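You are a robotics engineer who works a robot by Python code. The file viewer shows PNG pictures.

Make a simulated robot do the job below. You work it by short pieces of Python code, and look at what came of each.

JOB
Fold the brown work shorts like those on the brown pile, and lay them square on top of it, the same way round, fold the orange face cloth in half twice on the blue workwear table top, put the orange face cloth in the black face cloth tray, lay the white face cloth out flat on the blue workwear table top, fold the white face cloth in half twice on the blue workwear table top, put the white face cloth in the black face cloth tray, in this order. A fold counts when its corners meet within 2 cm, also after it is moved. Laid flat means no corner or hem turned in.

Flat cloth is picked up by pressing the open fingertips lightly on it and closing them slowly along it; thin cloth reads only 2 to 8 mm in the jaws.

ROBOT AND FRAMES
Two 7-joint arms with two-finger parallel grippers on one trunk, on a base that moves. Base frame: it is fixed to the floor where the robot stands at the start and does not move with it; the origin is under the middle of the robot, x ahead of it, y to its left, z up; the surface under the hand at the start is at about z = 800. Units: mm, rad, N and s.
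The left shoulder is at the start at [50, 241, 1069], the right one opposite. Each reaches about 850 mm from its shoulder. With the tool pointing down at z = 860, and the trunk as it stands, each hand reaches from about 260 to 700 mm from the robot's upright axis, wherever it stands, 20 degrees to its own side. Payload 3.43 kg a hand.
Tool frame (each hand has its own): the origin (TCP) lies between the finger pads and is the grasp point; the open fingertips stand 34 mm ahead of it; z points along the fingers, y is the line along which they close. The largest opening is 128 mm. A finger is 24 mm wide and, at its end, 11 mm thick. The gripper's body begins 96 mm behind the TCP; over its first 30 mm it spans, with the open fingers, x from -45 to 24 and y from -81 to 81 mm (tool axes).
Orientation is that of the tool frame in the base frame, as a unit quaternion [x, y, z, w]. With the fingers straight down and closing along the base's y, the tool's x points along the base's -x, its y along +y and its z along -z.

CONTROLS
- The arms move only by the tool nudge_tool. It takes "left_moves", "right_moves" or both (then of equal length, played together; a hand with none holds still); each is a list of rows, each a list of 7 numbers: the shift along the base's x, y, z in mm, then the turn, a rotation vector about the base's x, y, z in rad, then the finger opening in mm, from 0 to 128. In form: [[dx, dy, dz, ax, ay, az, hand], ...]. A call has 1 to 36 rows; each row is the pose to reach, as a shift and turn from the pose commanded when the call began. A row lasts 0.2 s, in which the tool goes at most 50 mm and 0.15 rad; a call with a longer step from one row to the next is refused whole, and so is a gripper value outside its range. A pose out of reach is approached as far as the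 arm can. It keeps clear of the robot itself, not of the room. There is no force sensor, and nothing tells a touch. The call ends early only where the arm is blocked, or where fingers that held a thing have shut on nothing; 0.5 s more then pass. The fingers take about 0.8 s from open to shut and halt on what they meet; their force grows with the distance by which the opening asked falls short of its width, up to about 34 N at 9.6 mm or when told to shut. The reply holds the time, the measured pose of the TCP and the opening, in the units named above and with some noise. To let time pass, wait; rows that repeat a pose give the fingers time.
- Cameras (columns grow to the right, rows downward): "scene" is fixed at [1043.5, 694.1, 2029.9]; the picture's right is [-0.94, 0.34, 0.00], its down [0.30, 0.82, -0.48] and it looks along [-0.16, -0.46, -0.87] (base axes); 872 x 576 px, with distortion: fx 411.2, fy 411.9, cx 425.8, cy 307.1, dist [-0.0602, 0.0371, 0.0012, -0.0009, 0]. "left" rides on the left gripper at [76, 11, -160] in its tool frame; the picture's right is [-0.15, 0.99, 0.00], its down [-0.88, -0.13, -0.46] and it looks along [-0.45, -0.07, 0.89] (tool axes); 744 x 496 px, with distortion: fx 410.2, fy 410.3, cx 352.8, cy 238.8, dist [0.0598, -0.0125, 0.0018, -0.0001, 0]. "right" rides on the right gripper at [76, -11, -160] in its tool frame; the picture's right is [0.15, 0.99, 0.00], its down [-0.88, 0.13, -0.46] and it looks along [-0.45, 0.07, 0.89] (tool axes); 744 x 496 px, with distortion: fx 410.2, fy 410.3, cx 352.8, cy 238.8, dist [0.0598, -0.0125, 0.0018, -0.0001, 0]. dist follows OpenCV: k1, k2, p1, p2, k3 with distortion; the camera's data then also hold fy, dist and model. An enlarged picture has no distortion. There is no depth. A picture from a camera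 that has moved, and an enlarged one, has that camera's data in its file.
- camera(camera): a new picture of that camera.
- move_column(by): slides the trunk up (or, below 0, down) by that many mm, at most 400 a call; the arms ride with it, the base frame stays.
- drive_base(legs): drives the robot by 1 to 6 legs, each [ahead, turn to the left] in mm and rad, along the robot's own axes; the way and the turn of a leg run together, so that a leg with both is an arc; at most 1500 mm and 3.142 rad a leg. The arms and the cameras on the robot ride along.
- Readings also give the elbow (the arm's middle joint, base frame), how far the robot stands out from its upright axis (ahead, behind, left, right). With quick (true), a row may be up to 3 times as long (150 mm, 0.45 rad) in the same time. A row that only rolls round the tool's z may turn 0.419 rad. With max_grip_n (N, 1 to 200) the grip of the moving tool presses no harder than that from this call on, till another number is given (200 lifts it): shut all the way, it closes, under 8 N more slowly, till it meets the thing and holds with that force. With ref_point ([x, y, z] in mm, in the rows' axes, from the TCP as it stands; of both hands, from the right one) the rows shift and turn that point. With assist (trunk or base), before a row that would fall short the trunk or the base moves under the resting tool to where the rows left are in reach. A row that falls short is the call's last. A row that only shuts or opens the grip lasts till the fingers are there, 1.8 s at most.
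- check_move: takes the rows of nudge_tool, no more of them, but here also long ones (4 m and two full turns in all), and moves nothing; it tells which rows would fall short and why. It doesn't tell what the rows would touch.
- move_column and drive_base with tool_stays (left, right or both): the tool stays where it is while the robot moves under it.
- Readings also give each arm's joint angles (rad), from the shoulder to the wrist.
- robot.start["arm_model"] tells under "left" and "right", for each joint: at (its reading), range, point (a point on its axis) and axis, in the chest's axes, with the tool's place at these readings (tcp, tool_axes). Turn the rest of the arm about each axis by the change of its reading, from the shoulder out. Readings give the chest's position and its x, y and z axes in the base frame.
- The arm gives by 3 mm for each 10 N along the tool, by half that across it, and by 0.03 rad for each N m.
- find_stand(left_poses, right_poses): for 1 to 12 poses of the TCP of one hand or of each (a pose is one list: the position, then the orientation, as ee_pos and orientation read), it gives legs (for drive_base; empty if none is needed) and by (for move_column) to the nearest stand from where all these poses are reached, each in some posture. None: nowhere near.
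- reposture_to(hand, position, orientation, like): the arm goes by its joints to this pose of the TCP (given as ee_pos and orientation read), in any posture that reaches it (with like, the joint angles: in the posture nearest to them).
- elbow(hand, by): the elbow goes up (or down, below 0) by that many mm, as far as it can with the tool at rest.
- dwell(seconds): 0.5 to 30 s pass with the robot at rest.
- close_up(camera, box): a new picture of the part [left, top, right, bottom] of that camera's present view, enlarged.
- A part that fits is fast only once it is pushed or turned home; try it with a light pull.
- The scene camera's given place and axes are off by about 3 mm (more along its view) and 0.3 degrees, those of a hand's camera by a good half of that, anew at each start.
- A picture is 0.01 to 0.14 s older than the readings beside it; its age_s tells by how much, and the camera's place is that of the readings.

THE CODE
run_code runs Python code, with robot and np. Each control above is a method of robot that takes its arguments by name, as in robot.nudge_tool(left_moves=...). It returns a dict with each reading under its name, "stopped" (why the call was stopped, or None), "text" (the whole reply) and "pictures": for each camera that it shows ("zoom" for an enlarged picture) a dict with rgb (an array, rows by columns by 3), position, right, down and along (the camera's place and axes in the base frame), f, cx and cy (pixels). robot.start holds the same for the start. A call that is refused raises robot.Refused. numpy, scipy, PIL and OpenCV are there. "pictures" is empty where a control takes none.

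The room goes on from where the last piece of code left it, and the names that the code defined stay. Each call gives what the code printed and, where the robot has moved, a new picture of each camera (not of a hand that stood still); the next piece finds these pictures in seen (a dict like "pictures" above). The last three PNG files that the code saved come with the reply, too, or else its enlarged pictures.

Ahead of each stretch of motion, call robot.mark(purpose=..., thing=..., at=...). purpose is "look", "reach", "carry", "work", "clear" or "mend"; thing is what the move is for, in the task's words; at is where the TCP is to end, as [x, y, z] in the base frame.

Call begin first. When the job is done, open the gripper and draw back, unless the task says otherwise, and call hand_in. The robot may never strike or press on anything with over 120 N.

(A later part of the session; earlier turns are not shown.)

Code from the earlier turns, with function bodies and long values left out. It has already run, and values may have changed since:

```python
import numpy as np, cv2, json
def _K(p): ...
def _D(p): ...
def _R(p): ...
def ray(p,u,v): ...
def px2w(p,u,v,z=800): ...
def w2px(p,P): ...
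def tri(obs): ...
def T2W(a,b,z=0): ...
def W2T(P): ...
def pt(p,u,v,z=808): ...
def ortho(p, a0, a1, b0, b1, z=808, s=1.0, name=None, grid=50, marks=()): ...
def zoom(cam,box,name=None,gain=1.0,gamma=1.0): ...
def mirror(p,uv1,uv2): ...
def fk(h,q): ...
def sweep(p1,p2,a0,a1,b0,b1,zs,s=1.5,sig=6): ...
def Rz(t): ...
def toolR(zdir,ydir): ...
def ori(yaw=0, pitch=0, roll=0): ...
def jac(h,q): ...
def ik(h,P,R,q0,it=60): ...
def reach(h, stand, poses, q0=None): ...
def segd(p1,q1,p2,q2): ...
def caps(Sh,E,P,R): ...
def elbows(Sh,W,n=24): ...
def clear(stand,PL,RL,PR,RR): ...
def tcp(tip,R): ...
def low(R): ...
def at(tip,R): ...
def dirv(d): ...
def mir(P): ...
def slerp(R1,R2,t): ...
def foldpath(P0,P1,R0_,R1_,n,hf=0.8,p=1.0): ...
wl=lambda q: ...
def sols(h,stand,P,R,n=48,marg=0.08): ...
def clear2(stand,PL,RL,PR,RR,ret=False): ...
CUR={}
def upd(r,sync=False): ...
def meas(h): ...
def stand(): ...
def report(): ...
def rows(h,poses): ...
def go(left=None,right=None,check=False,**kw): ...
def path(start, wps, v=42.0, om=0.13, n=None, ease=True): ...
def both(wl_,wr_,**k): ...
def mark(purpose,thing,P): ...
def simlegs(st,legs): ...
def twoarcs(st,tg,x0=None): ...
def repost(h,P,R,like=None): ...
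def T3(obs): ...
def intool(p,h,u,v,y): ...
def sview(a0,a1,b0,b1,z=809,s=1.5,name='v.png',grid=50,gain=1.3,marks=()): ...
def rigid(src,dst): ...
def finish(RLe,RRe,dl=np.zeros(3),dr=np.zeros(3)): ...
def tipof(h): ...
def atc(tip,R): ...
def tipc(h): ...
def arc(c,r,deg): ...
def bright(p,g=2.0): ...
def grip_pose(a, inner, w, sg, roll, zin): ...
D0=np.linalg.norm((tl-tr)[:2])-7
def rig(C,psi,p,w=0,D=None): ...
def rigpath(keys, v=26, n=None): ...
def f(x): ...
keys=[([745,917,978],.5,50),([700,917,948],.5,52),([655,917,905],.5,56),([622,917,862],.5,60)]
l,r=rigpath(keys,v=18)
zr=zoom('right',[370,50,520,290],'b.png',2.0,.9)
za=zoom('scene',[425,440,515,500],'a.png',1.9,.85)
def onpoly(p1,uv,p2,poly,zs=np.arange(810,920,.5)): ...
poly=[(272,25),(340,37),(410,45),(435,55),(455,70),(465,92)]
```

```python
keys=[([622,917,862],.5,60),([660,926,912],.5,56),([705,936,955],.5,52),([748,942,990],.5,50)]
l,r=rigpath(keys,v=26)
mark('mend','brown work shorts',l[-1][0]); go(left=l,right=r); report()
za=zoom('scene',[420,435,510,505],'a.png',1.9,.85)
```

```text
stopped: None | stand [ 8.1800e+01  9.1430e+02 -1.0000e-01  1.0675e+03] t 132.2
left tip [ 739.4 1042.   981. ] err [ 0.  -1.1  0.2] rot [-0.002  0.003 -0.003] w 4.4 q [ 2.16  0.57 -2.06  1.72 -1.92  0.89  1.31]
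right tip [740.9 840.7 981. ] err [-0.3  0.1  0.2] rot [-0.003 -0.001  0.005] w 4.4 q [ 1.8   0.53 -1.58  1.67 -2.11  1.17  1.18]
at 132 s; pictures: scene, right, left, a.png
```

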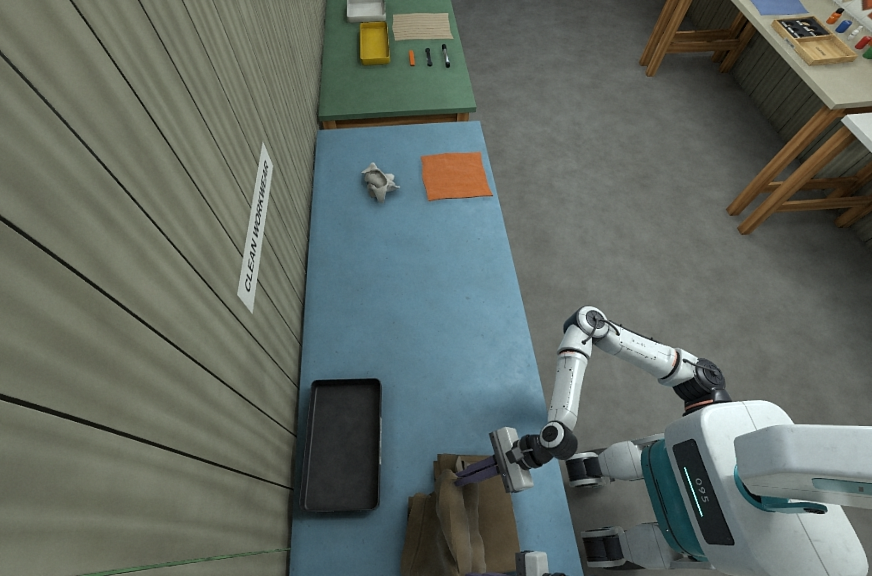

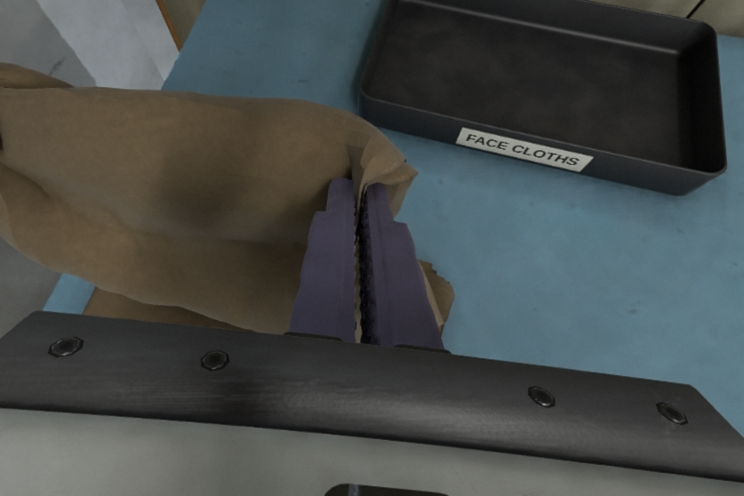

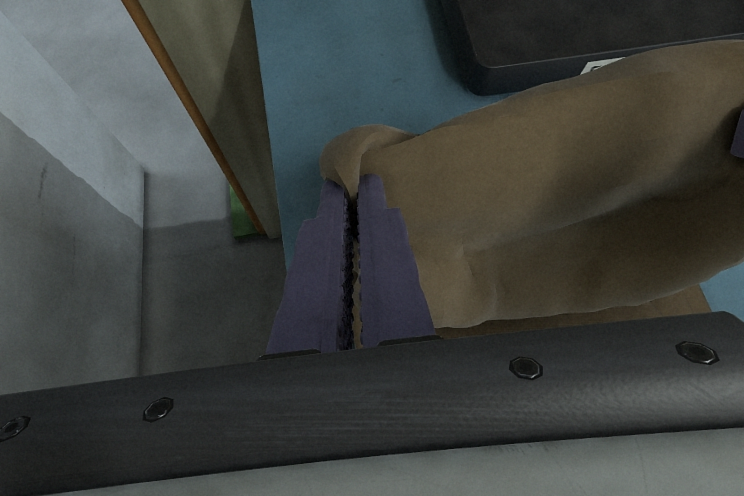

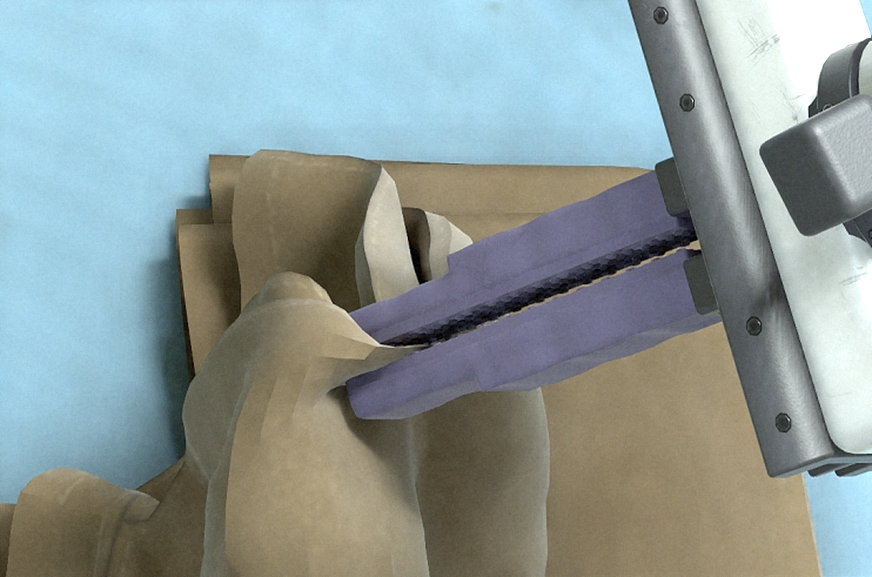

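```python
zz=zoom('scene',[438,448,480,476],'a.png',2.3,.8)
zr=zoom('right',[390,230,480,340],'b.png',2.0,.9)
v1=sview(540,940,690,1090,s=2.4,z=840,gain=1.5)
```

```text
at 133 s; pictures: a.png, b.png, v.png
```

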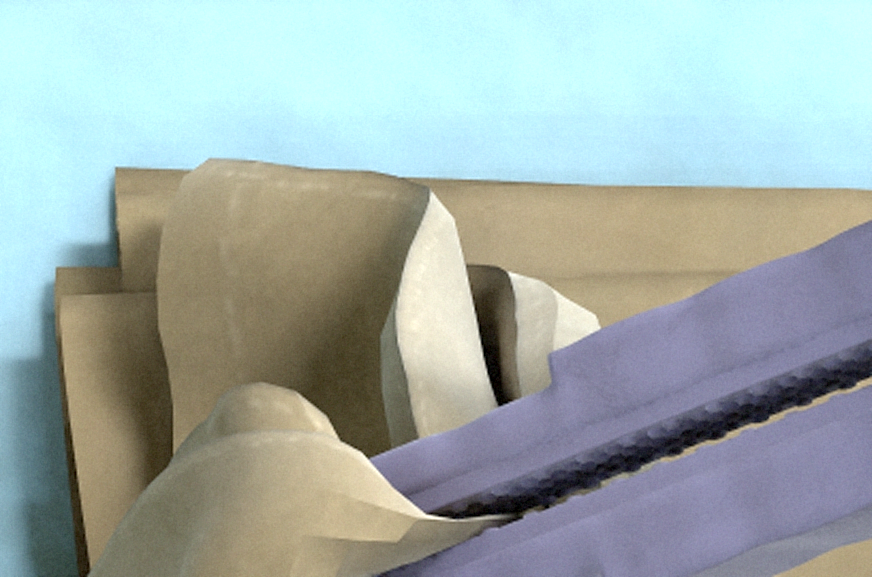

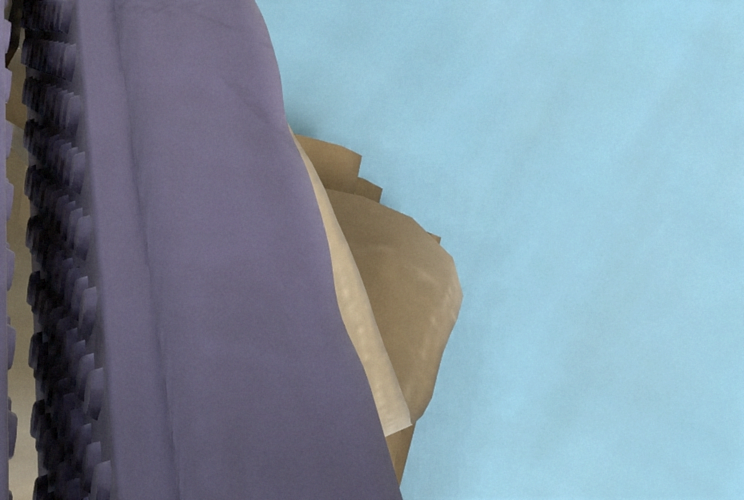

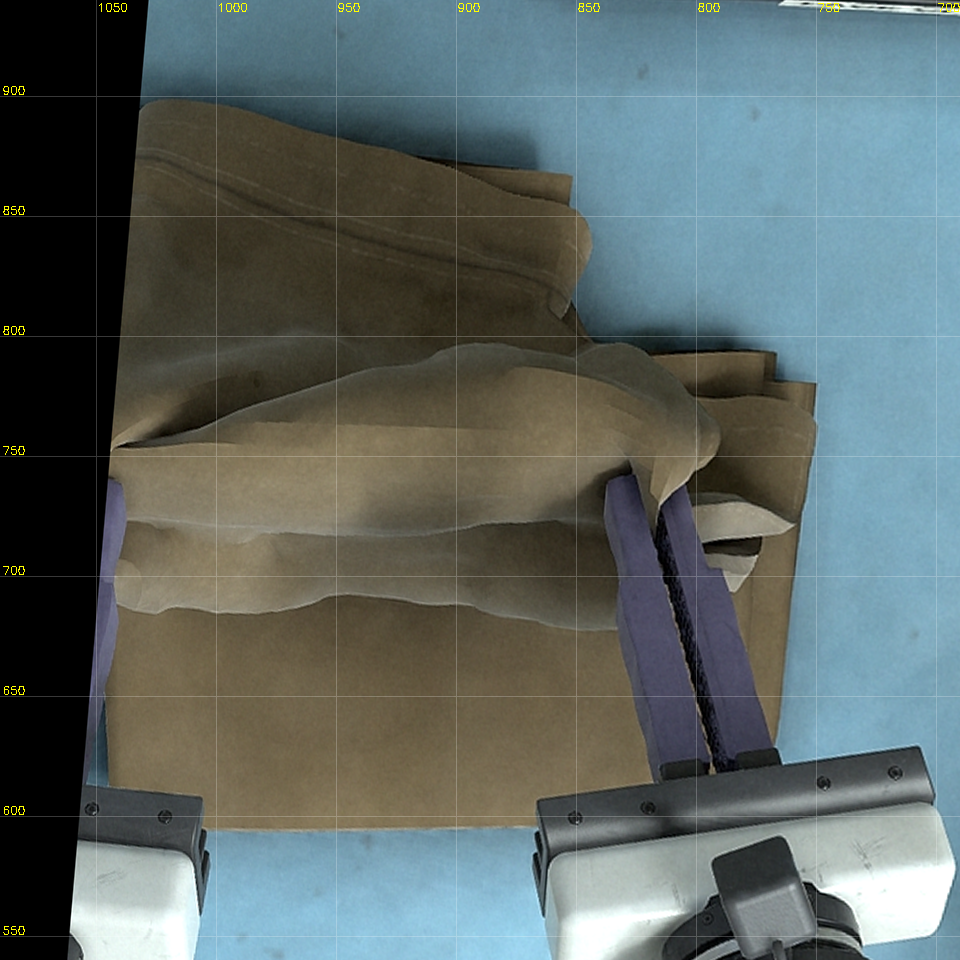

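```python
keys=[([748,942,990],.5,50),([697,938,953],.8,52),([650,931,905],1,56),([612,924,857],1,60)]
l,r=rigpath(keys,v=20)
c=go(left=l,right=r,check=True)
if 'every row' in c['text']:
    mark('carry','brown work shorts',l[-1][0]); go(left=l,right=r); report()
    v1=sview(540,940,690,1090,s=2.4,z=840,gain=1.5)
```

```text
every row is in reach
stopped: None | stand [ 8.1900e+01  9.1440e+02 -1.0000e-01  1.0688e+03] t 135.2
left tip [ 604.4 1024.3  847.2] err [ 0.2 -0.8  0.5] rot [-0.003 -0.003  0.001] w 4.4 q [ 1.88  0.58 -2.21  2.33 -2.8   1.33  2.11]
right tip [607.5 823.3 847.2] err [-0.3  0.7  0.6] rot [0.003 0.005 0.007] w 4.4 q [ 1.57  0.71 -1.88  2.32 -2.86  1.35  1.78]
at 135 s; pictures: scene, right, left, v.png
```

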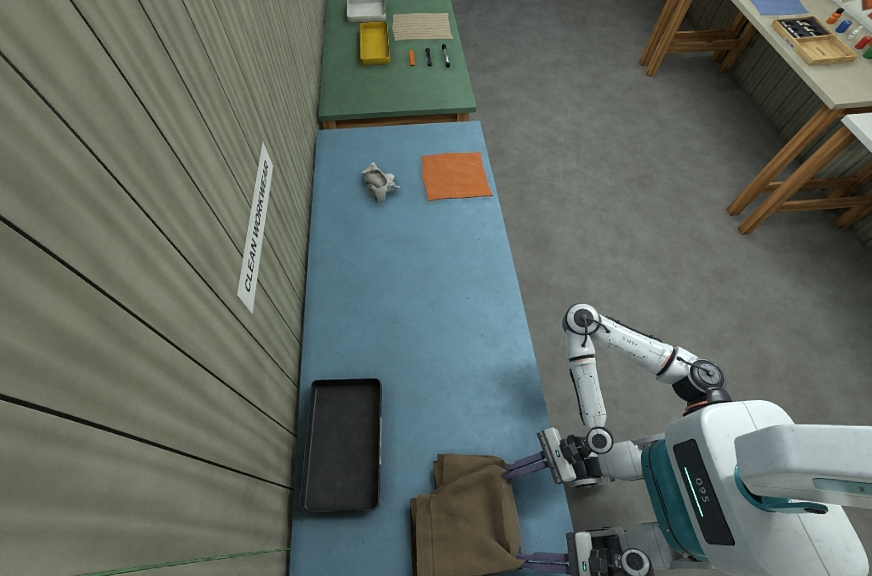

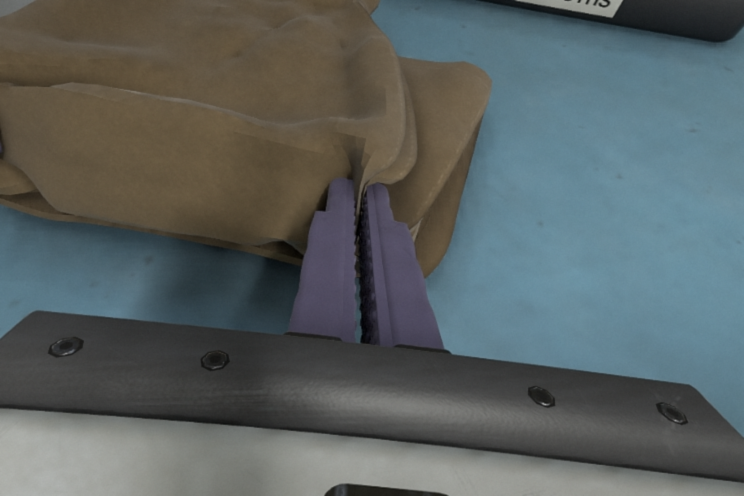

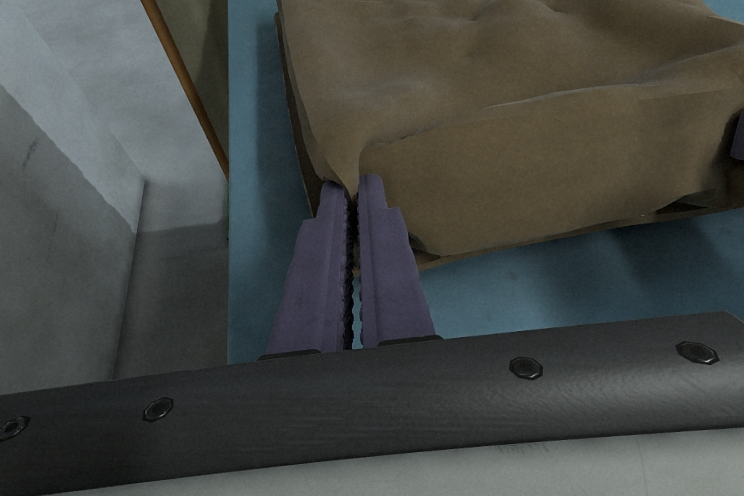

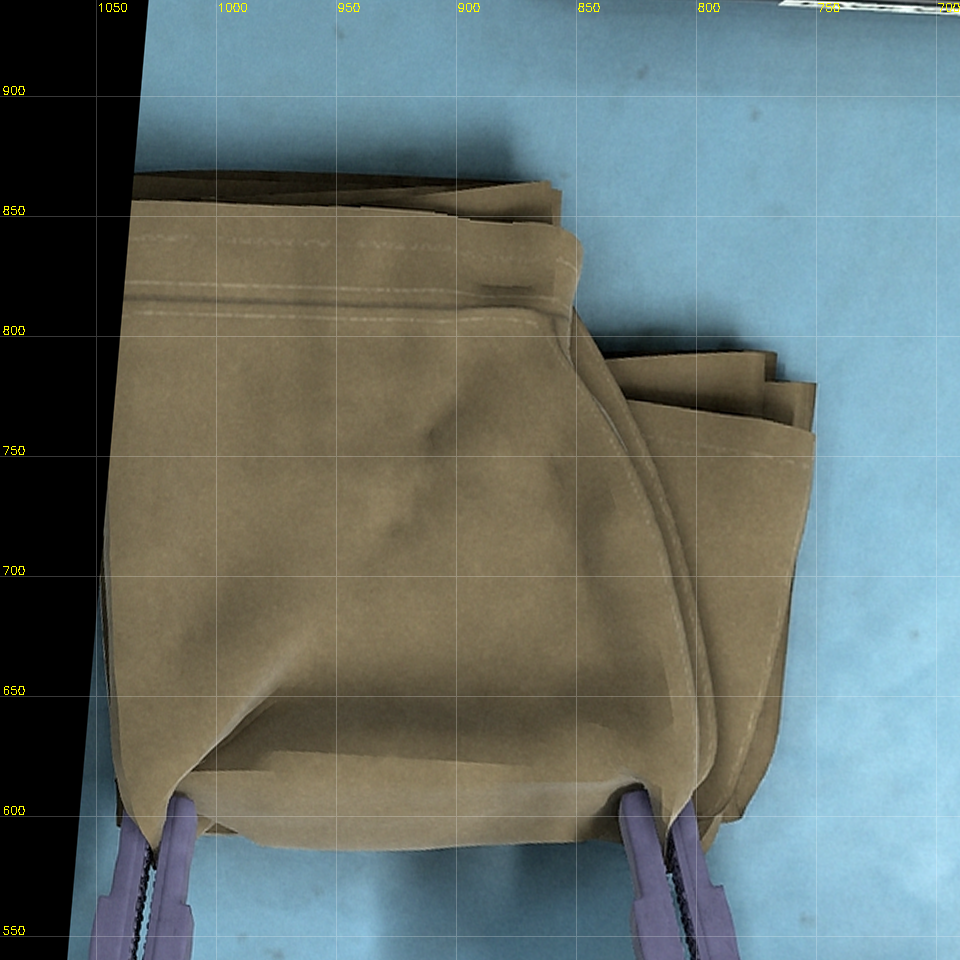

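```python
Cf=np.array([609,923,848.])
l=[];r=[]
for C,w,D in [([611,924,853],0,D0),(Cf,0,D0),(Cf,18,D0+12),(Cf,34,D0+28),(Cf,50,D0+44),(Cf+[-8,0,4],50,D0+58),(Cf+[-28,0,16],50,D0+72),(Cf+[-45,0,45],50,D0+76),(Cf+[-50,0,85],50,D0+76)]:
    p=60 if C[2]<880 else 54; a,b=rig(C,1,p,w,D); l.append(a); r.append(b)
c=go(left=l,right=r,check=True)
if 'every row' in c['text']:
    mark('clear','brown work shorts',l[-1][0]); go(left=l,right=r); report()
    v1=sview(540,940,690,1090,s=2.4,z=840,gain=1.5)
```

```text
left hand would fall short: row 8, 9 (row 8: joint 4 at its end (1 is at the shoulder); short by 18.0 mm and 0.052 rad; the last pose is in reach with the trunk moved by -50.0 mm; with assist the robot looks for a place from which the rows are in reach)
right hand would fall short: row 5, 6, 7, 9 (row 5: joint 5 at its end (1 is at the shoulder); short by 6.0 mm and 0.0 rad; the last pose is in reach with the trunk moved by -50.0 mm; with assist the robot looks for a place from which the rows are in reach)
at 138 s; pictures: scene
```

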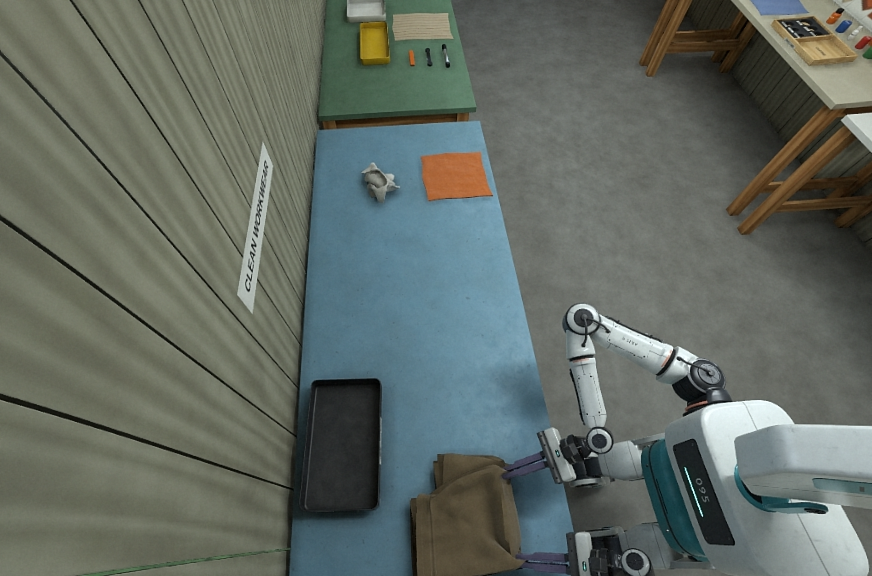

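```python
l=[];r=[]
for C,w,D,p in [([611,924,853],0,D0,60),(Cf,0,D0,59),(Cf,18,D0+12,58),(Cf,34,D0+28,56),(Cf,50,D0+44,54),(Cf+[-8,0,2],50,D0+58,50),(Cf+[-28,0,10],50,D0+72,44),(Cf+[-42,0,38],50,D0+80,37),(Cf+[-42,0,80],50,D0+90,30)]:
    a,b=rig(C,1,p,w,D); l.append(a); r.append(b)
c=go(left=l,right=r,check=True)
if 'every row' in c['text']:
    mark('clear','brown work shorts',l[-1][0]); go(left=l,right=r); report()
    v1=sview(540,940,690,1090,s=2.4,z=840,gain=1.5)
```

```text
every row is in reach
stopped: None | stand [ 8.1800e+01  9.1430e+02 -1.0000e-01  1.0676e+03] t 141.0
left tip [ 553.3 1068.8  921.9] err [-0.7 -0.2 -0.1] rot [-0.002  0.    -0.002] w 50.0 q [ 2.27  0.82 -2.02  2.19 -1.64  1.13  1.37]
right tip [559.1 776.5 921.7] err [-0.   0.1 -0.3] rot [ 0.001 -0.002  0.001] w 49.8 q [ 2.05  0.85 -1.78  2.16 -1.7   1.24  1.3 ]
at 141 s; pictures: scene, right, left, v.png
```

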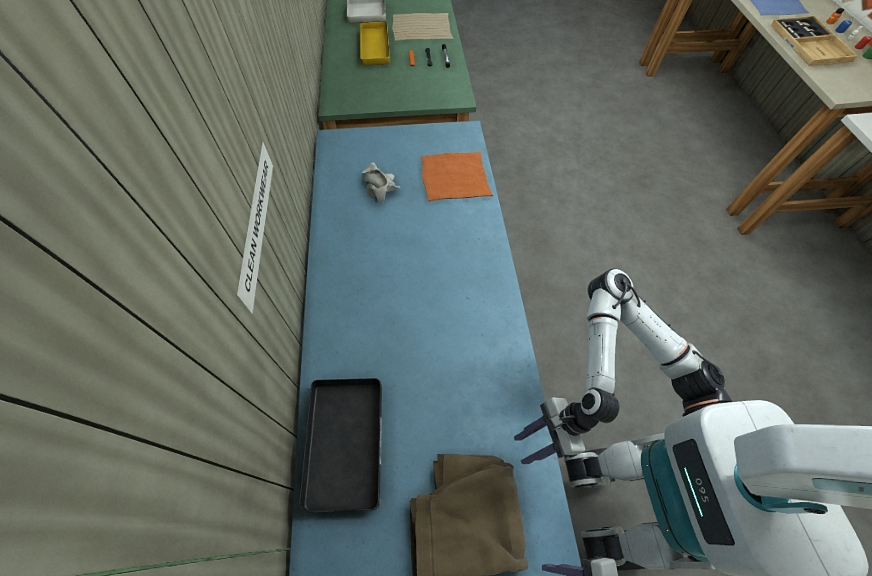

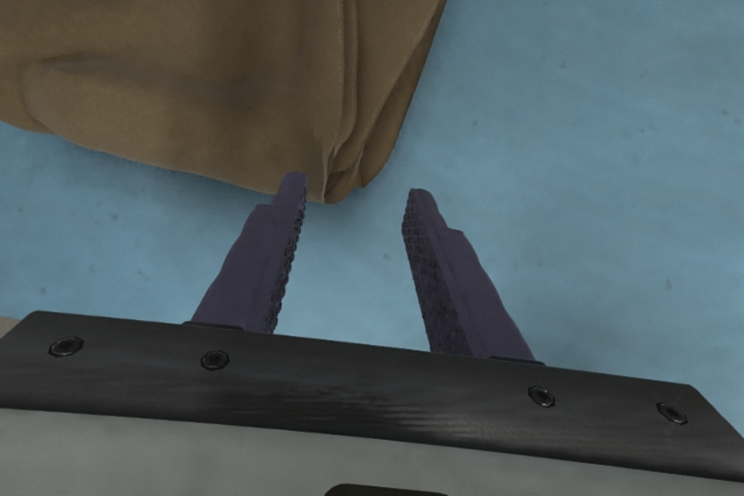

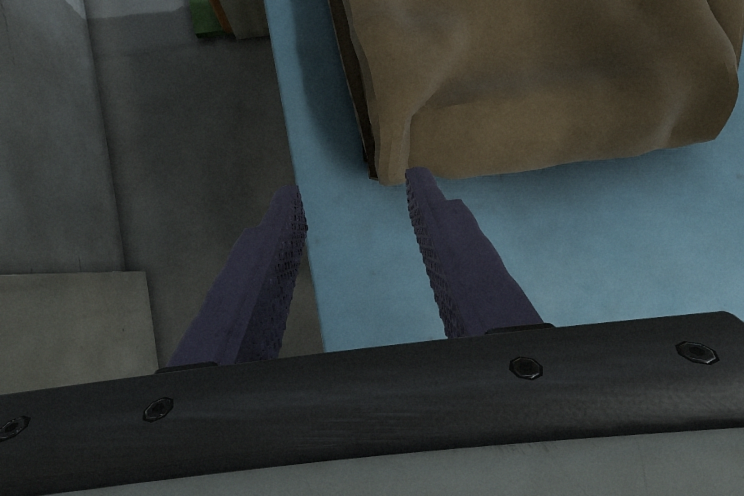

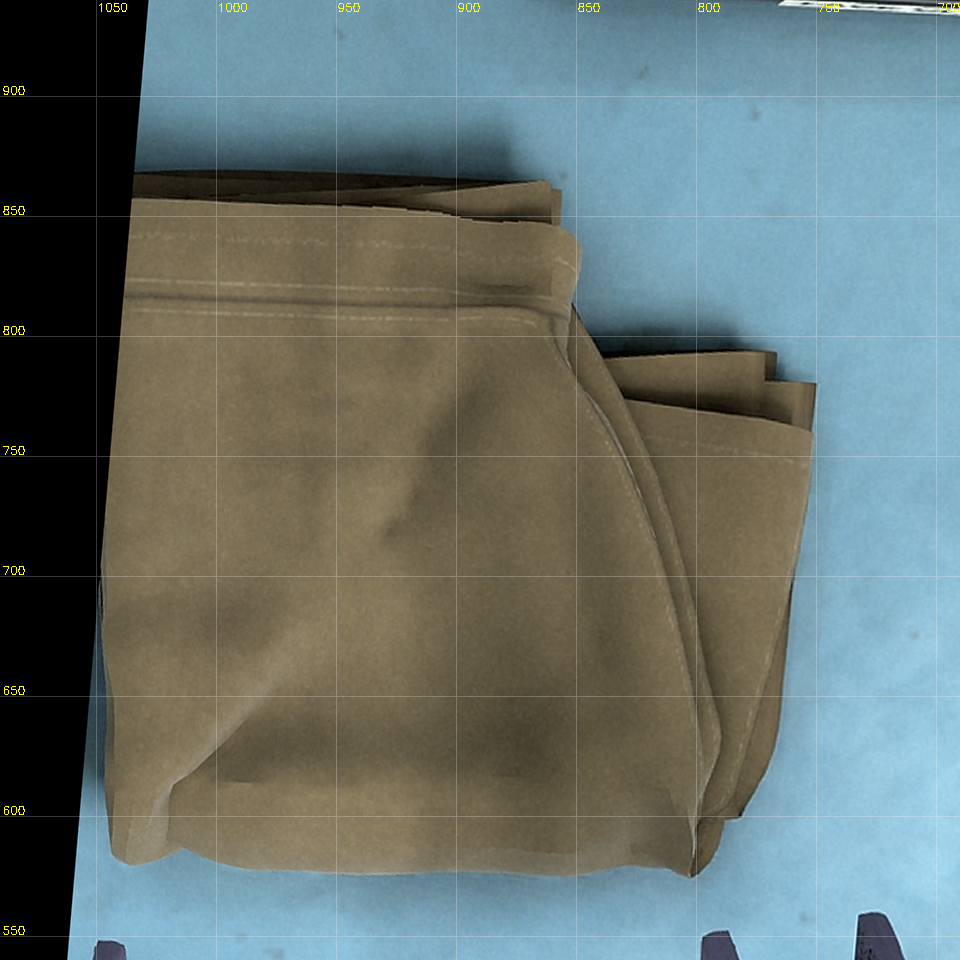

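```python
RVl=ori(120,-62); RVr=ori(245,-62)
l,r=both([(atc([620,1150,915],slerp(CUR['left'][1],RVl,.5)),slerp(CUR['left'][1],RVl,.5),50),(atc([705,1180,850],RVl),RVl,70)],[(atc([630,690,905],slerp(CUR['right'][1],RVr,.5)),slerp(CUR['right'][1],RVr,.5),50),(atc([705,645,845],RVr),RVr,70)])
c=go(left=l,right=r,check=True)
if 'every row' in c['text']:
    mark('look','brown work shorts',r[-1][0]); go(left=l,right=r); report()
```

```text
every row is in reach
stopped: None | stand [ 8.1900e+01  9.1440e+02 -1.0000e-01  1.0676e+03] t 144.4
left tip [ 702.5 1185.7  839.5] err [0.3 0.8 0.1] rot [-0.004 -0.002 -0.   ] w 69.9 q [ 1.46  1.08 -1.71  1.26 -0.41  0.83 -1.46]
right tip [702.6 639.4 834.9] err [ 0.  -0.5  0.5] rot [-0.001  0.002 -0.001] w 69.7 q [ 1.34  1.02 -1.52  1.1  -0.51  1.03 -1.48]
at 144 s; pictures: scene, right, left
```

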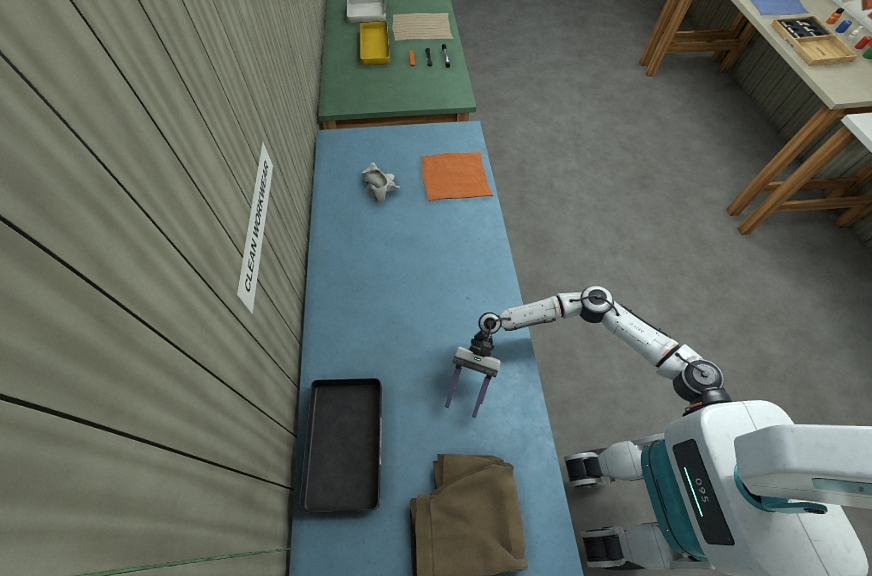

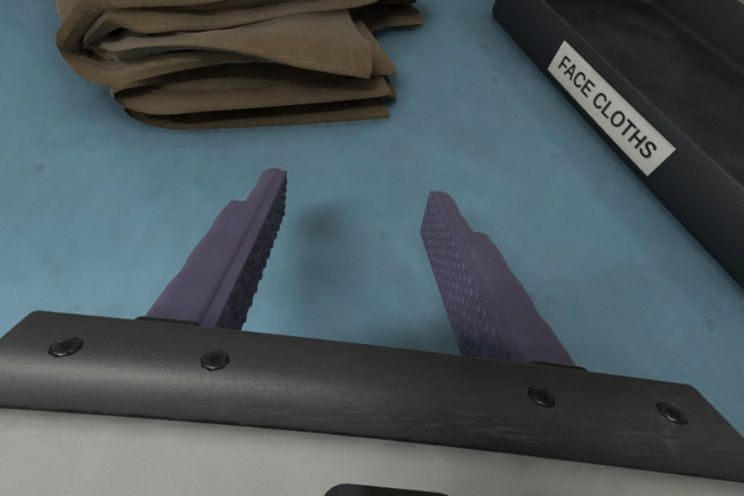

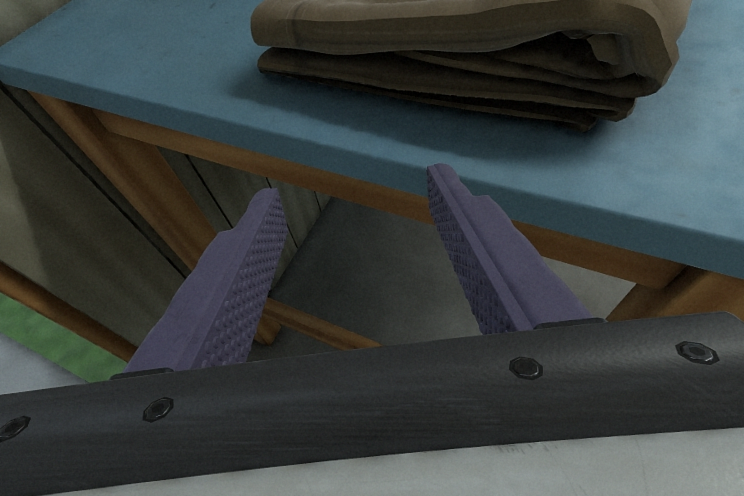

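```python
Lv,Rv=seen['left'],seen['right']
zr=zoom('right',[190,0,430,140],'a.png',2.2,.8)
zl=zoom('left',[380,0,700,150],'b.png',2.8,.75)
zl2=zoom('left',[230,0,470,120],'c.png',2.8,.75)
```

```text
at 144 s; pictures: a.png, b.png, c.png
```

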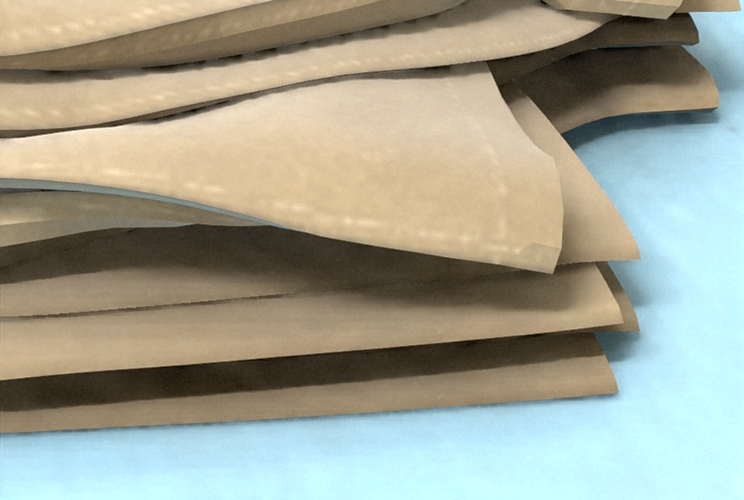

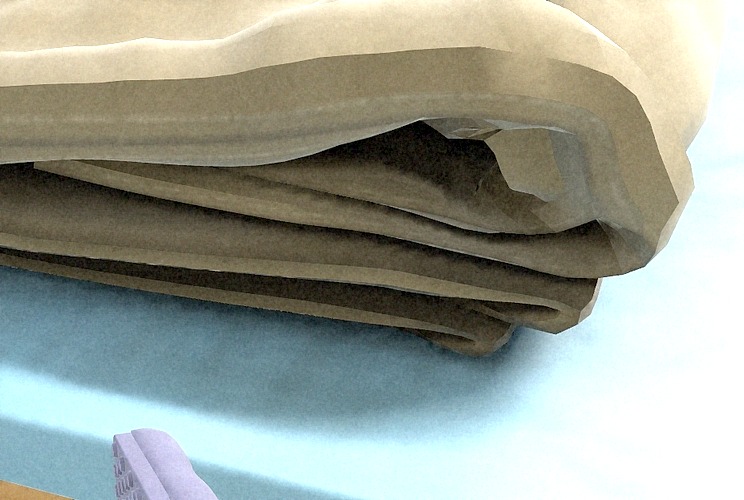

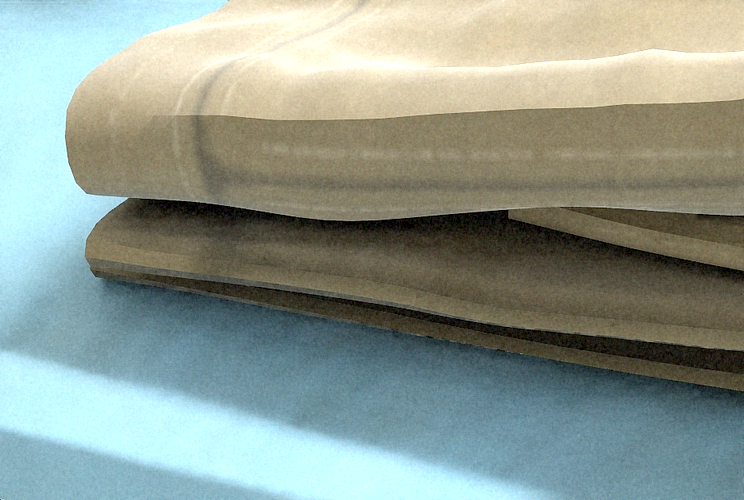

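```python
print('bottom inner corner',pt(zl2,508,215,831))
print('bottom inner edge',[pt(zl,*uv,830) for uv in [(35,167),(200,205),(400,238),(540,275)]])
print('upper inner edge',[pt(zl,*uv,836) for uv in [(205,165),(300,186),(400,210),(500,234)]])
print('pile left edge',[pt(zl2,*uv,826) for uv in [(88,250),(400,298),(740,338)]])
print('my waist fold',pt(zl2,68,130,850),pt(zl2,400,180,850),pt(zl2,740,180,850))
print('upper outer corner',[pt(zr,553,272,z) for z in (830,835,840,845)])
print('bottom outer edge',[[pt(zr,*uv,z) for z in (832,840)] for uv in [(0,245),(140,226),(270,226)]])
print('pile hems',pt(zr,640,260,827),pt(zr,622,322,823))
za=zoom('scene',[405,445,495,505],'a.png',1.9,.85)
print(T3([(za,305,97),(zr,553,272)]))
```

```text
bottom inner corner [ 748.7 1027.4  831. ]
bottom inner edge [array([ 748.7, 1026.4,  830. ]), array([ 693.8, 1032.7,  830. ]), array([ 638.1, 1033.7,  830. ]), array([ 602.6, 1040. ,  830. ])]
upper inner edge [array([ 696.1, 1022.4,  836. ]), array([ 667.8, 1026. ,  836. ]), array([ 640.2, 1030.4,  836. ]), array([ 614.8, 1034.4,  836. ])]
pile left edge [array([ 853.2, 1061.2,  826. ]), array([ 763.7, 1058.1,  826. ]), array([ 684. , 1051.3,  826. ])]
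my waist fold [ 859. 1048.  850.] [ 765. 1049.  850.] [ 692.3 1031.9  850. ]
upper outer corner [array([761.8, 756.6, 830. ]), array([758.2, 749.9, 835. ]), array([754.6, 743.3, 840. ]), array([751.1, 736.7, 845. ])]
bottom outer edge [[array([646.1, 784. , 832. ]), array([645.7, 772. , 840. ])], [array([675.4, 785.8, 832. ]), array([673.7, 773.8, 840. ])], [array([702.9, 781.2, 832. ]), array([699.9, 769.3, 840. ])]]
pile hems [786.7 761.1 827. ] [775.7 745.1 823. ]
(array([773.2, 755.5, 827.6]), array([10.5, 10.5]))
at 144 s; pictures: a.png
```

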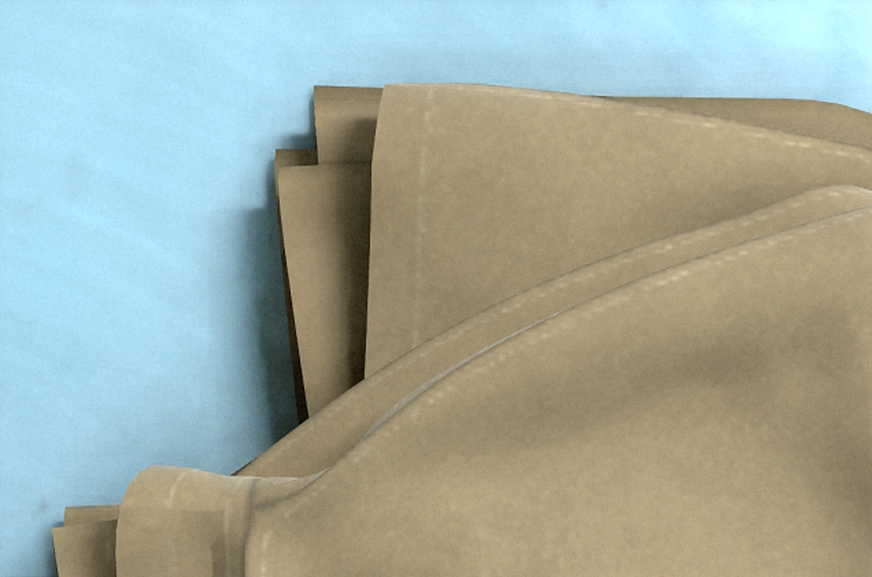

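```python
zrf=zoom('right',[45,0,195,100],'a.png',2.2,.8)
zlf=zoom('left',[540,0,700,130],'b.png',2.8,.75)
zsf=zoom('scene',[470,450,540,500],'c.png',1.9,.85)
```

```text
at 144 s; pictures: a.png, b.png, c.png
```

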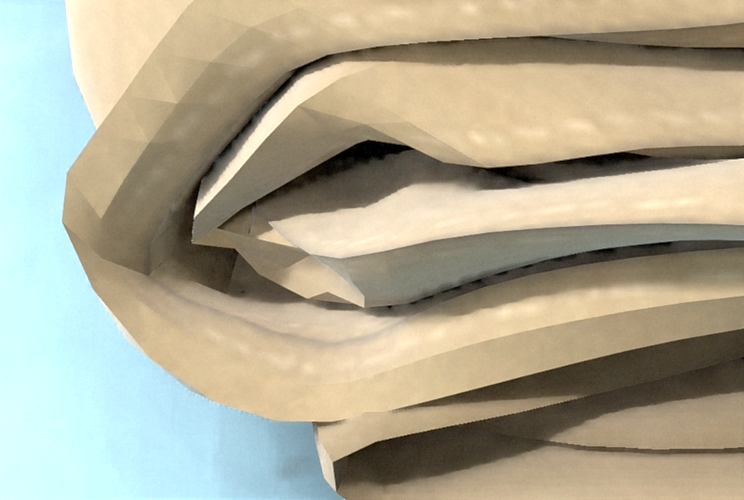

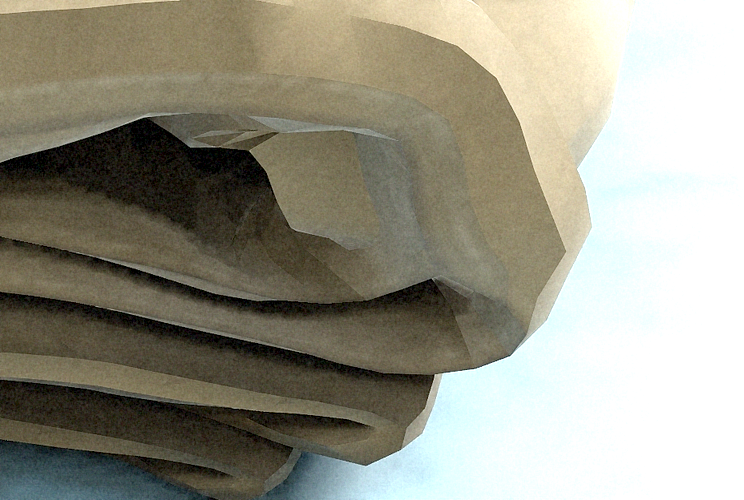

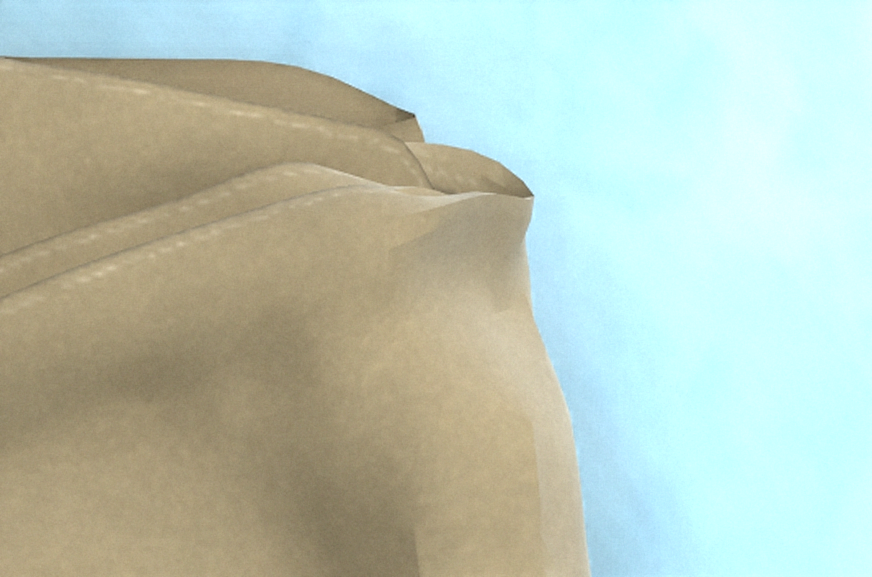

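```python
def Rclamp(p,cam):  # fingers lean toward +a by p, closing in the upright plane; cam=+1: camera on the +b side
    z=np.array([np.sin(np.radians(p)),0,-np.cos(np.radians(p))]); x=np.array([0,cam,0.]); return np.c_[x,np.cross(z,x),z]
st=stand()
for h,b in (('left',1012),('right',828)):
    for cam in (1,-1):
        for tip,p in (([603,b,856],58),([860,b,1055],45),([620,b,848],52)):
            R=Rclamp(p,cam); s=[(q,E) for q,E in sols(h,st,atc(tip,R),R,24,0.03) if q[1]<1.7 and q[5]>0]
            print(h,cam,tip,len(s),[q.round(1).tolist() for q,E in s[::max(1,len(s)//3)]][:3])
```

```text
left 1 [603, 1012, 856] 6 [[0.1, -0.3, -0.5, 2.3, 2.6, 1.5, 1.7], [1.5, 0.6, -1.8, 2.3, -2.8, 1.6, -2.9], [2.0, 0.4, -2.2, 2.3, -2.6, 1.4, -2.5]]
left 1 [860, 1012, 1055] 9 [[1.5, -0.3, 0.1, 0.7, 2.8, 1.5, 1.7], [1.7, 0.1, -1.1, 0.7, -2.3, 1.4, 2.2], [2.0, 0.1, -1.9, 0.7, -1.6, 1.1, 2.3]]
left 1 [620, 1012, 848] 5 [[0.2, -0.3, -0.4, 2.2, 2.7, 1.6, 1.7], [0.3, -0.1, -0.5, 2.2, 2.8, 1.7, 1.9], [1.8, 0.5, -2.0, 2.2, -2.5, 1.4, -2.8]]
left -1 [603, 1012, 856] 6 [[0.1, -0.3, -0.5, 2.3, 2.6, 1.5, -1.4], [1.5, 0.6, -1.8, 2.3, -2.8, 1.6, 0.2], [2.0, 0.4, -2.2, 2.3, -2.6, 1.4, 0.7]]
left -1 [860, 1012, 1055] 9 [[1.5, -0.3, 0.1, 0.7, 2.8, 1.5, -1.4], [1.7, 0.1, -1.1, 0.7, -2.3, 1.4, -1.0], [2.0, 0.1, -1.9, 0.7, -1.6, 1.1, -0.9]]
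left -1 [620, 1012, 848] 7 [[0.2, -0.3, -0.4, 2.2, 2.7, 1.6, -1.4], [1.3, 0.6, -1.5, 2.2, -2.7, 1.6, -0.0], [1.8, 0.5, -2.0, 2.2, -2.5, 1.4, 0.4]]
right 1 [603, 828, 856] 8 [[0.1, -0.3, -0.5, 2.3, 2.6, 1.5, -1.4], [0.4, 0.1, -0.7, 2.3, 2.8, 1.7, -1.0], [1.8, 0.5, -2.0, 2.3, -2.6, 1.5, 0.4]]
right 1 [860, 828, 1055] 9 [[1.5, -0.3, 0.2, 0.7, 2.8, 1.5, -1.4], [1.7, 0.0, -1.1, 0.7, -2.3, 1.4, -1.0], [2.0, 0.1, -1.8, 0.7, -1.6, 1.1, -0.9]]
right 1 [620, 828, 848] 7 [[0.2, -0.3, -0.4, 2.2, 2.7, 1.6, -1.4], [1.3, 0.5, -1.5, 2.2, -2.7, 1.6, -0.0], [1.8, 0.5, -2.0, 2.2, -2.5, 1.4, 0.4]]
right -1 [603, 828, 856] 8 [[0.1, -0.3, -0.5, 2.3, 2.6, 1.5, 1.7], [0.4, 0.1, -0.7, 2.3, 2.8, 1.7, 2.2], [1.8, 0.5, -2.0, 2.3, -2.6, 1.5, -2.7]]
right -1 [860, 828, 1055] 9 [[1.5, -0.3, 0.2, 0.7, 2.8, 1.5, 1.7], [1.7, 0.0, -1.1, 0.7, -2.3, 1.4, 2.2], [2.0, 0.1, -1.8, 0.7, -1.6, 1.1, 2.3]]
right -1 [620, 828, 848] 5 [[0.2, -0.3, -0.4, 2.2, 2.7, 1.6, 1.7], [0.3, -0.1, -0.5, 2.2, 2.8, 1.7, 1.9], [1.8, 0.5, -2.0, 2.2, -2.5, 1.4, -2.8]]
at 144 s; pictures: none, as the robot has not moved
```

```python
def Rcl(h,p,conv=12):
    sg=1 if h=='left' else -1; R=Rclamp(p,-sg); x,y,z=R.T; c,s=np.cos(np.radians(conv)),np.sin(np.radians(conv))
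    z2=c*z+s*x; x2=c*x-s*z; return np.c_[x2,y,z2]
def clamp(a,z,p,w,bl=1008,br=830,da=0):
    return (atc([a-da,bl,z],Rcl('left',p)),Rcl('left',p),w),(atc([a+da,br,z],Rcl('right',p)),Rcl('right',p),w)
PP=57; dd=np.array([np.sin(np.radians(PP)),-np.cos(np.radians(PP))]); nn=np.array([-dd[1],dd[0]])
print(nn@[590,833],nn@[622,883],nn@[593,826],dd@[580,868],dd@[586,829])
gc=nn*(nn@[606,858])+dd*(dd@[586,830]); print(gc)
pre=gc-dd*45
pl_,pr_=clamp(pre[0],pre[1],PP,78)
ml=slerp(CUR['left'][1],pl_[1],.5); mr=slerp(CUR['right'][1],pr_[1],.5)
l,r=both([(atc([610,1120,915],ml),ml,78),pl_],[(atc([605,720,915],mr),mr,78),pr_])
ex=[clamp(*gc,PP,78),clamp(gc[0]+8,gc[1]-5,PP,0),clamp(700,950,52,0),clamp(800,1060,48,0),clamp(865,1100,45,0),clamp(865,1045,45,0),clamp(740,965,48,0),clamp(625,848,53,0)]
c=go(left=l+[e[0] for e in ex],right=r+[e[1] for e in ex],check=True); print(len(l))
```

```text
1019.9496137574042 1079.3115912751562 1015.7128368868313 13.682247015302428 39.95519278856105
[604.72226998 858.82976758]
every row is in reach
11
at 144 s; pictures: scene
```

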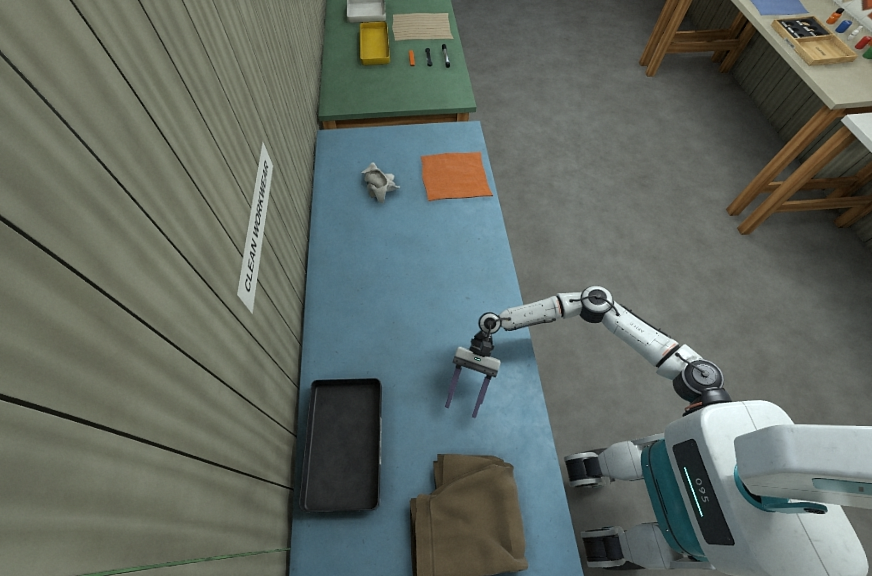

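```python
l,r=both([(atc([585,1125,925],ml),ml,78),pl_],[(atc([580,715,925],mr),mr,78),pr_])
mark('mend','brown work shorts',l[-1][0]); go(left=l,right=r); report()
```

```text
stopped: None | stand [ 8.1800e+01  9.1430e+02 -1.0000e-01  1.0676e+03] t 147.1
left tip [ 568.4 1020.3  882.2] err [-0.7  0.6  0.2] rot [ 0.002 -0.003  0.007] w 77.1 q [ 1.79  0.72 -1.97  2.48 -2.72  1.36  0.34]
right tip [568.6 818.1 882.5] err [-0.5 -0.2  0.5] rot [ 0.002  0.003 -0.004] w 76.9 q [ 1.61  0.75 -1.79  2.48 -2.72  1.42  0.21]
at 147 s; pictures: scene, right, left
```

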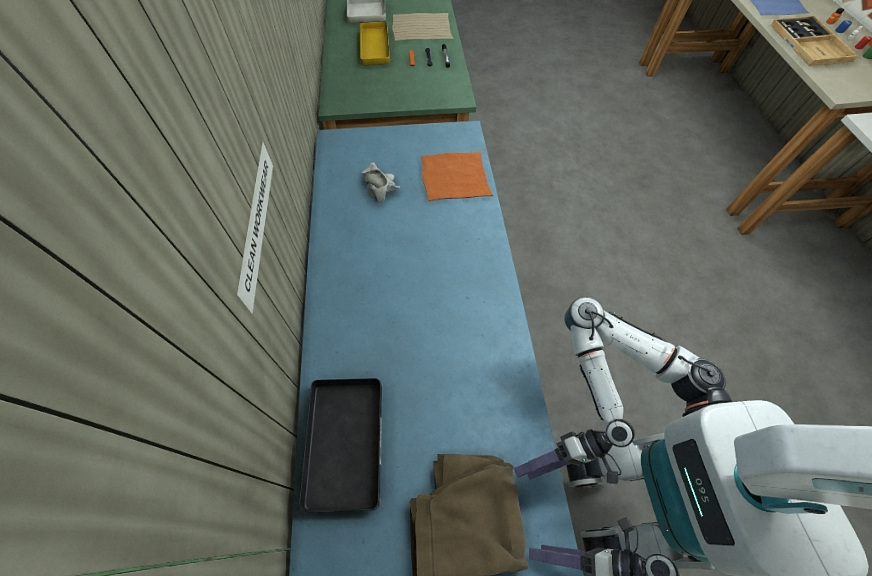

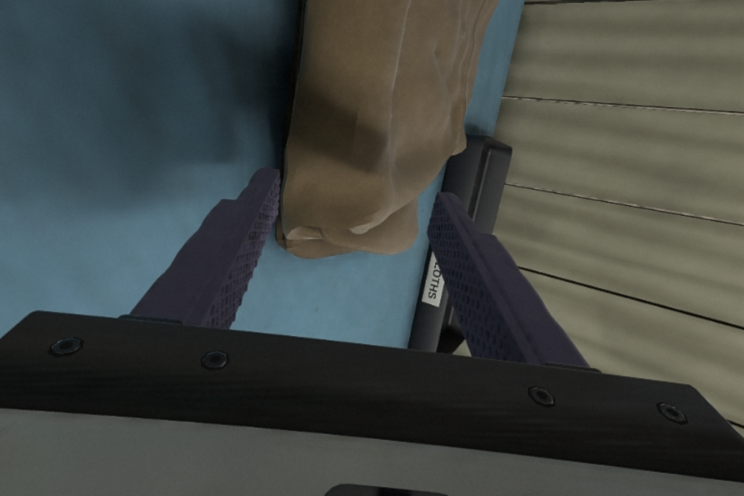

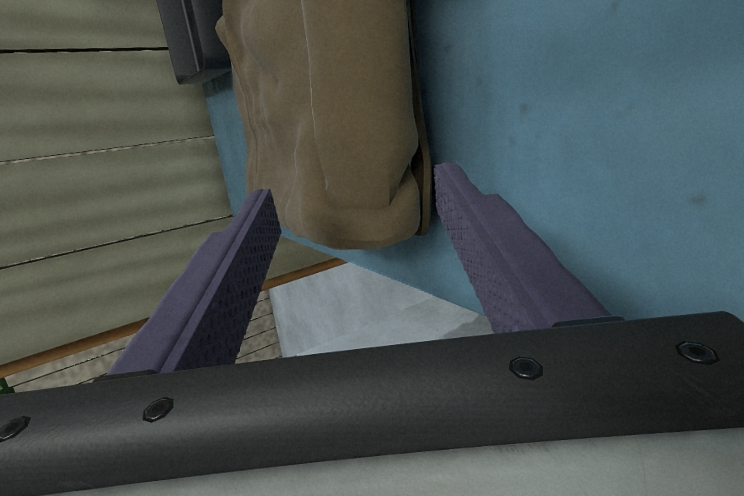

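```python
Lc,Rc=seen['left'],seen['right']
def on_d(p,u,v,d0):
    o,d=ray(p,u,v); o=W2T(o); d=W2T(d); t=(d0-dd@o[[0,2]])/(dd@d[[0,2]]); P=o+d*t; return P.round(0),round(nn@P[[0,2]],1)
for nme,p,uv in [('R bottom',Rc,(284,195)),('R top',Rc,(390,170)),('R top2',Rc,(392,205)),('R bottom mid',Rc,(300,60)),('R top mid',Rc,(402,50)),('L bottom',Lc,(410,172)),('L bottom rim',Lc,(421,215)),('L top',Lc,(314,185)),('L top rim',Lc,(296,205)),('L bottom mid',Lc,(412,60)),('L top mid',Lc,(310,60))]:
    print(nme,on_d(p,*uv,38),on_d(p,*uv,55))
print(nn@gc)
```

```text
R bottom (array([582., 820., 826.]), np.float64(1009.9)) (array([595., 817., 815.]), np.float64(1007.9))
R top (array([615., 844., 878.]), np.float64(1071.4)) (array([631., 842., 870.]), np.float64(1073.7))
R top2 (array([618., 823., 882.]), np.float64(1076.2)) (array([634., 820., 875.]), np.float64(1078.8))
R bottom mid (array([583., 896., 828.]), np.float64(1011.5)) (array([596., 898., 817.]), np.float64(1009.7))
R top mid (array([613., 909., 874.]), np.float64(1067.0)) (array([628., 912., 867.]), np.float64(1068.9))
L bottom (array([ 585., 1005.,  831.]), np.float64(1016.0)) (array([ 599., 1007.,  821.]), np.float64(1014.5))
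L bottom rim (array([ 583., 1032.,  828.]), np.float64(1012.0)) (array([ 596., 1036.,  817.]), np.float64(1010.2))
L top (array([ 617., 1005.,  881.]), np.float64(1074.7)) (array([ 633., 1007.,  873.]), np.float64(1077.2))
L top rim (array([ 624., 1015.,  892.]), np.float64(1087.8)) (array([ 640., 1018.,  885.]), np.float64(1091.2))
L bottom mid (array([581., 944., 825.]), np.float64(1008.7)) (array([594., 942., 814.]), np.float64(1006.7))
L top mid (array([612., 935., 873.]), np.float64(1065.0)) (array([627., 933., 865.]), np.float64(1066.9))
1049.6306025162803
at 147 s; pictures: none, as the robot has not moved
```

```python
def cl2(n_l,n_r,d,wl,wr,p=PP):
    a=nn*n_l+dd*d; b=nn*n_r+dd*d
    return clamp(a[0],a[1],p,wl)[0],clamp(b[0],b[1],p,wr)[1]
seq=[cl2(1048,1044,5,92,84),cl2(1048,1043,18,92,84),cl2(1048,1043,32,92,84),cl2(1048,1043,42,92,84),cl2(1048,1043,42,92,84)]
for i in range(1,9):
    t=i/8; seq.append(cl2(1048-3*t,1043,42+2*t,92-76*t,84-68*t))
seq+=[cl2(1045,1043,44,0,0)]*4
mark('mend','brown work shorts',seq[-1][0][0]); go(left=[s[0] for s in seq],right=[s[1] for s in seq],max_grip_n=20); report()
v1=sview(540,940,690,1090,s=2.4,z=840,gain=1.5)
```

```text
stopped: None | stand [ 8.1800e+01  9.1430e+02 -1.0000e-01  1.0699e+03] t 159.0
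left tip [ 607.7 1019.9  851.4] err [-0.4  0.2  0.3] rot [-0.    -0.002  0.002] w 4.0 q [ 1.71  0.71 -2.02  2.33 -2.81  1.24  0.32]
right tip [606.5 818.5 849.3] err [-0.6  0.2 -0.1] rot [ 0.    -0.001 -0.001] w 6.3 q [ 1.53  0.74 -1.84  2.33 -2.83  1.29  0.19]
at 159 s; pictures: scene, right, left, v.png
```

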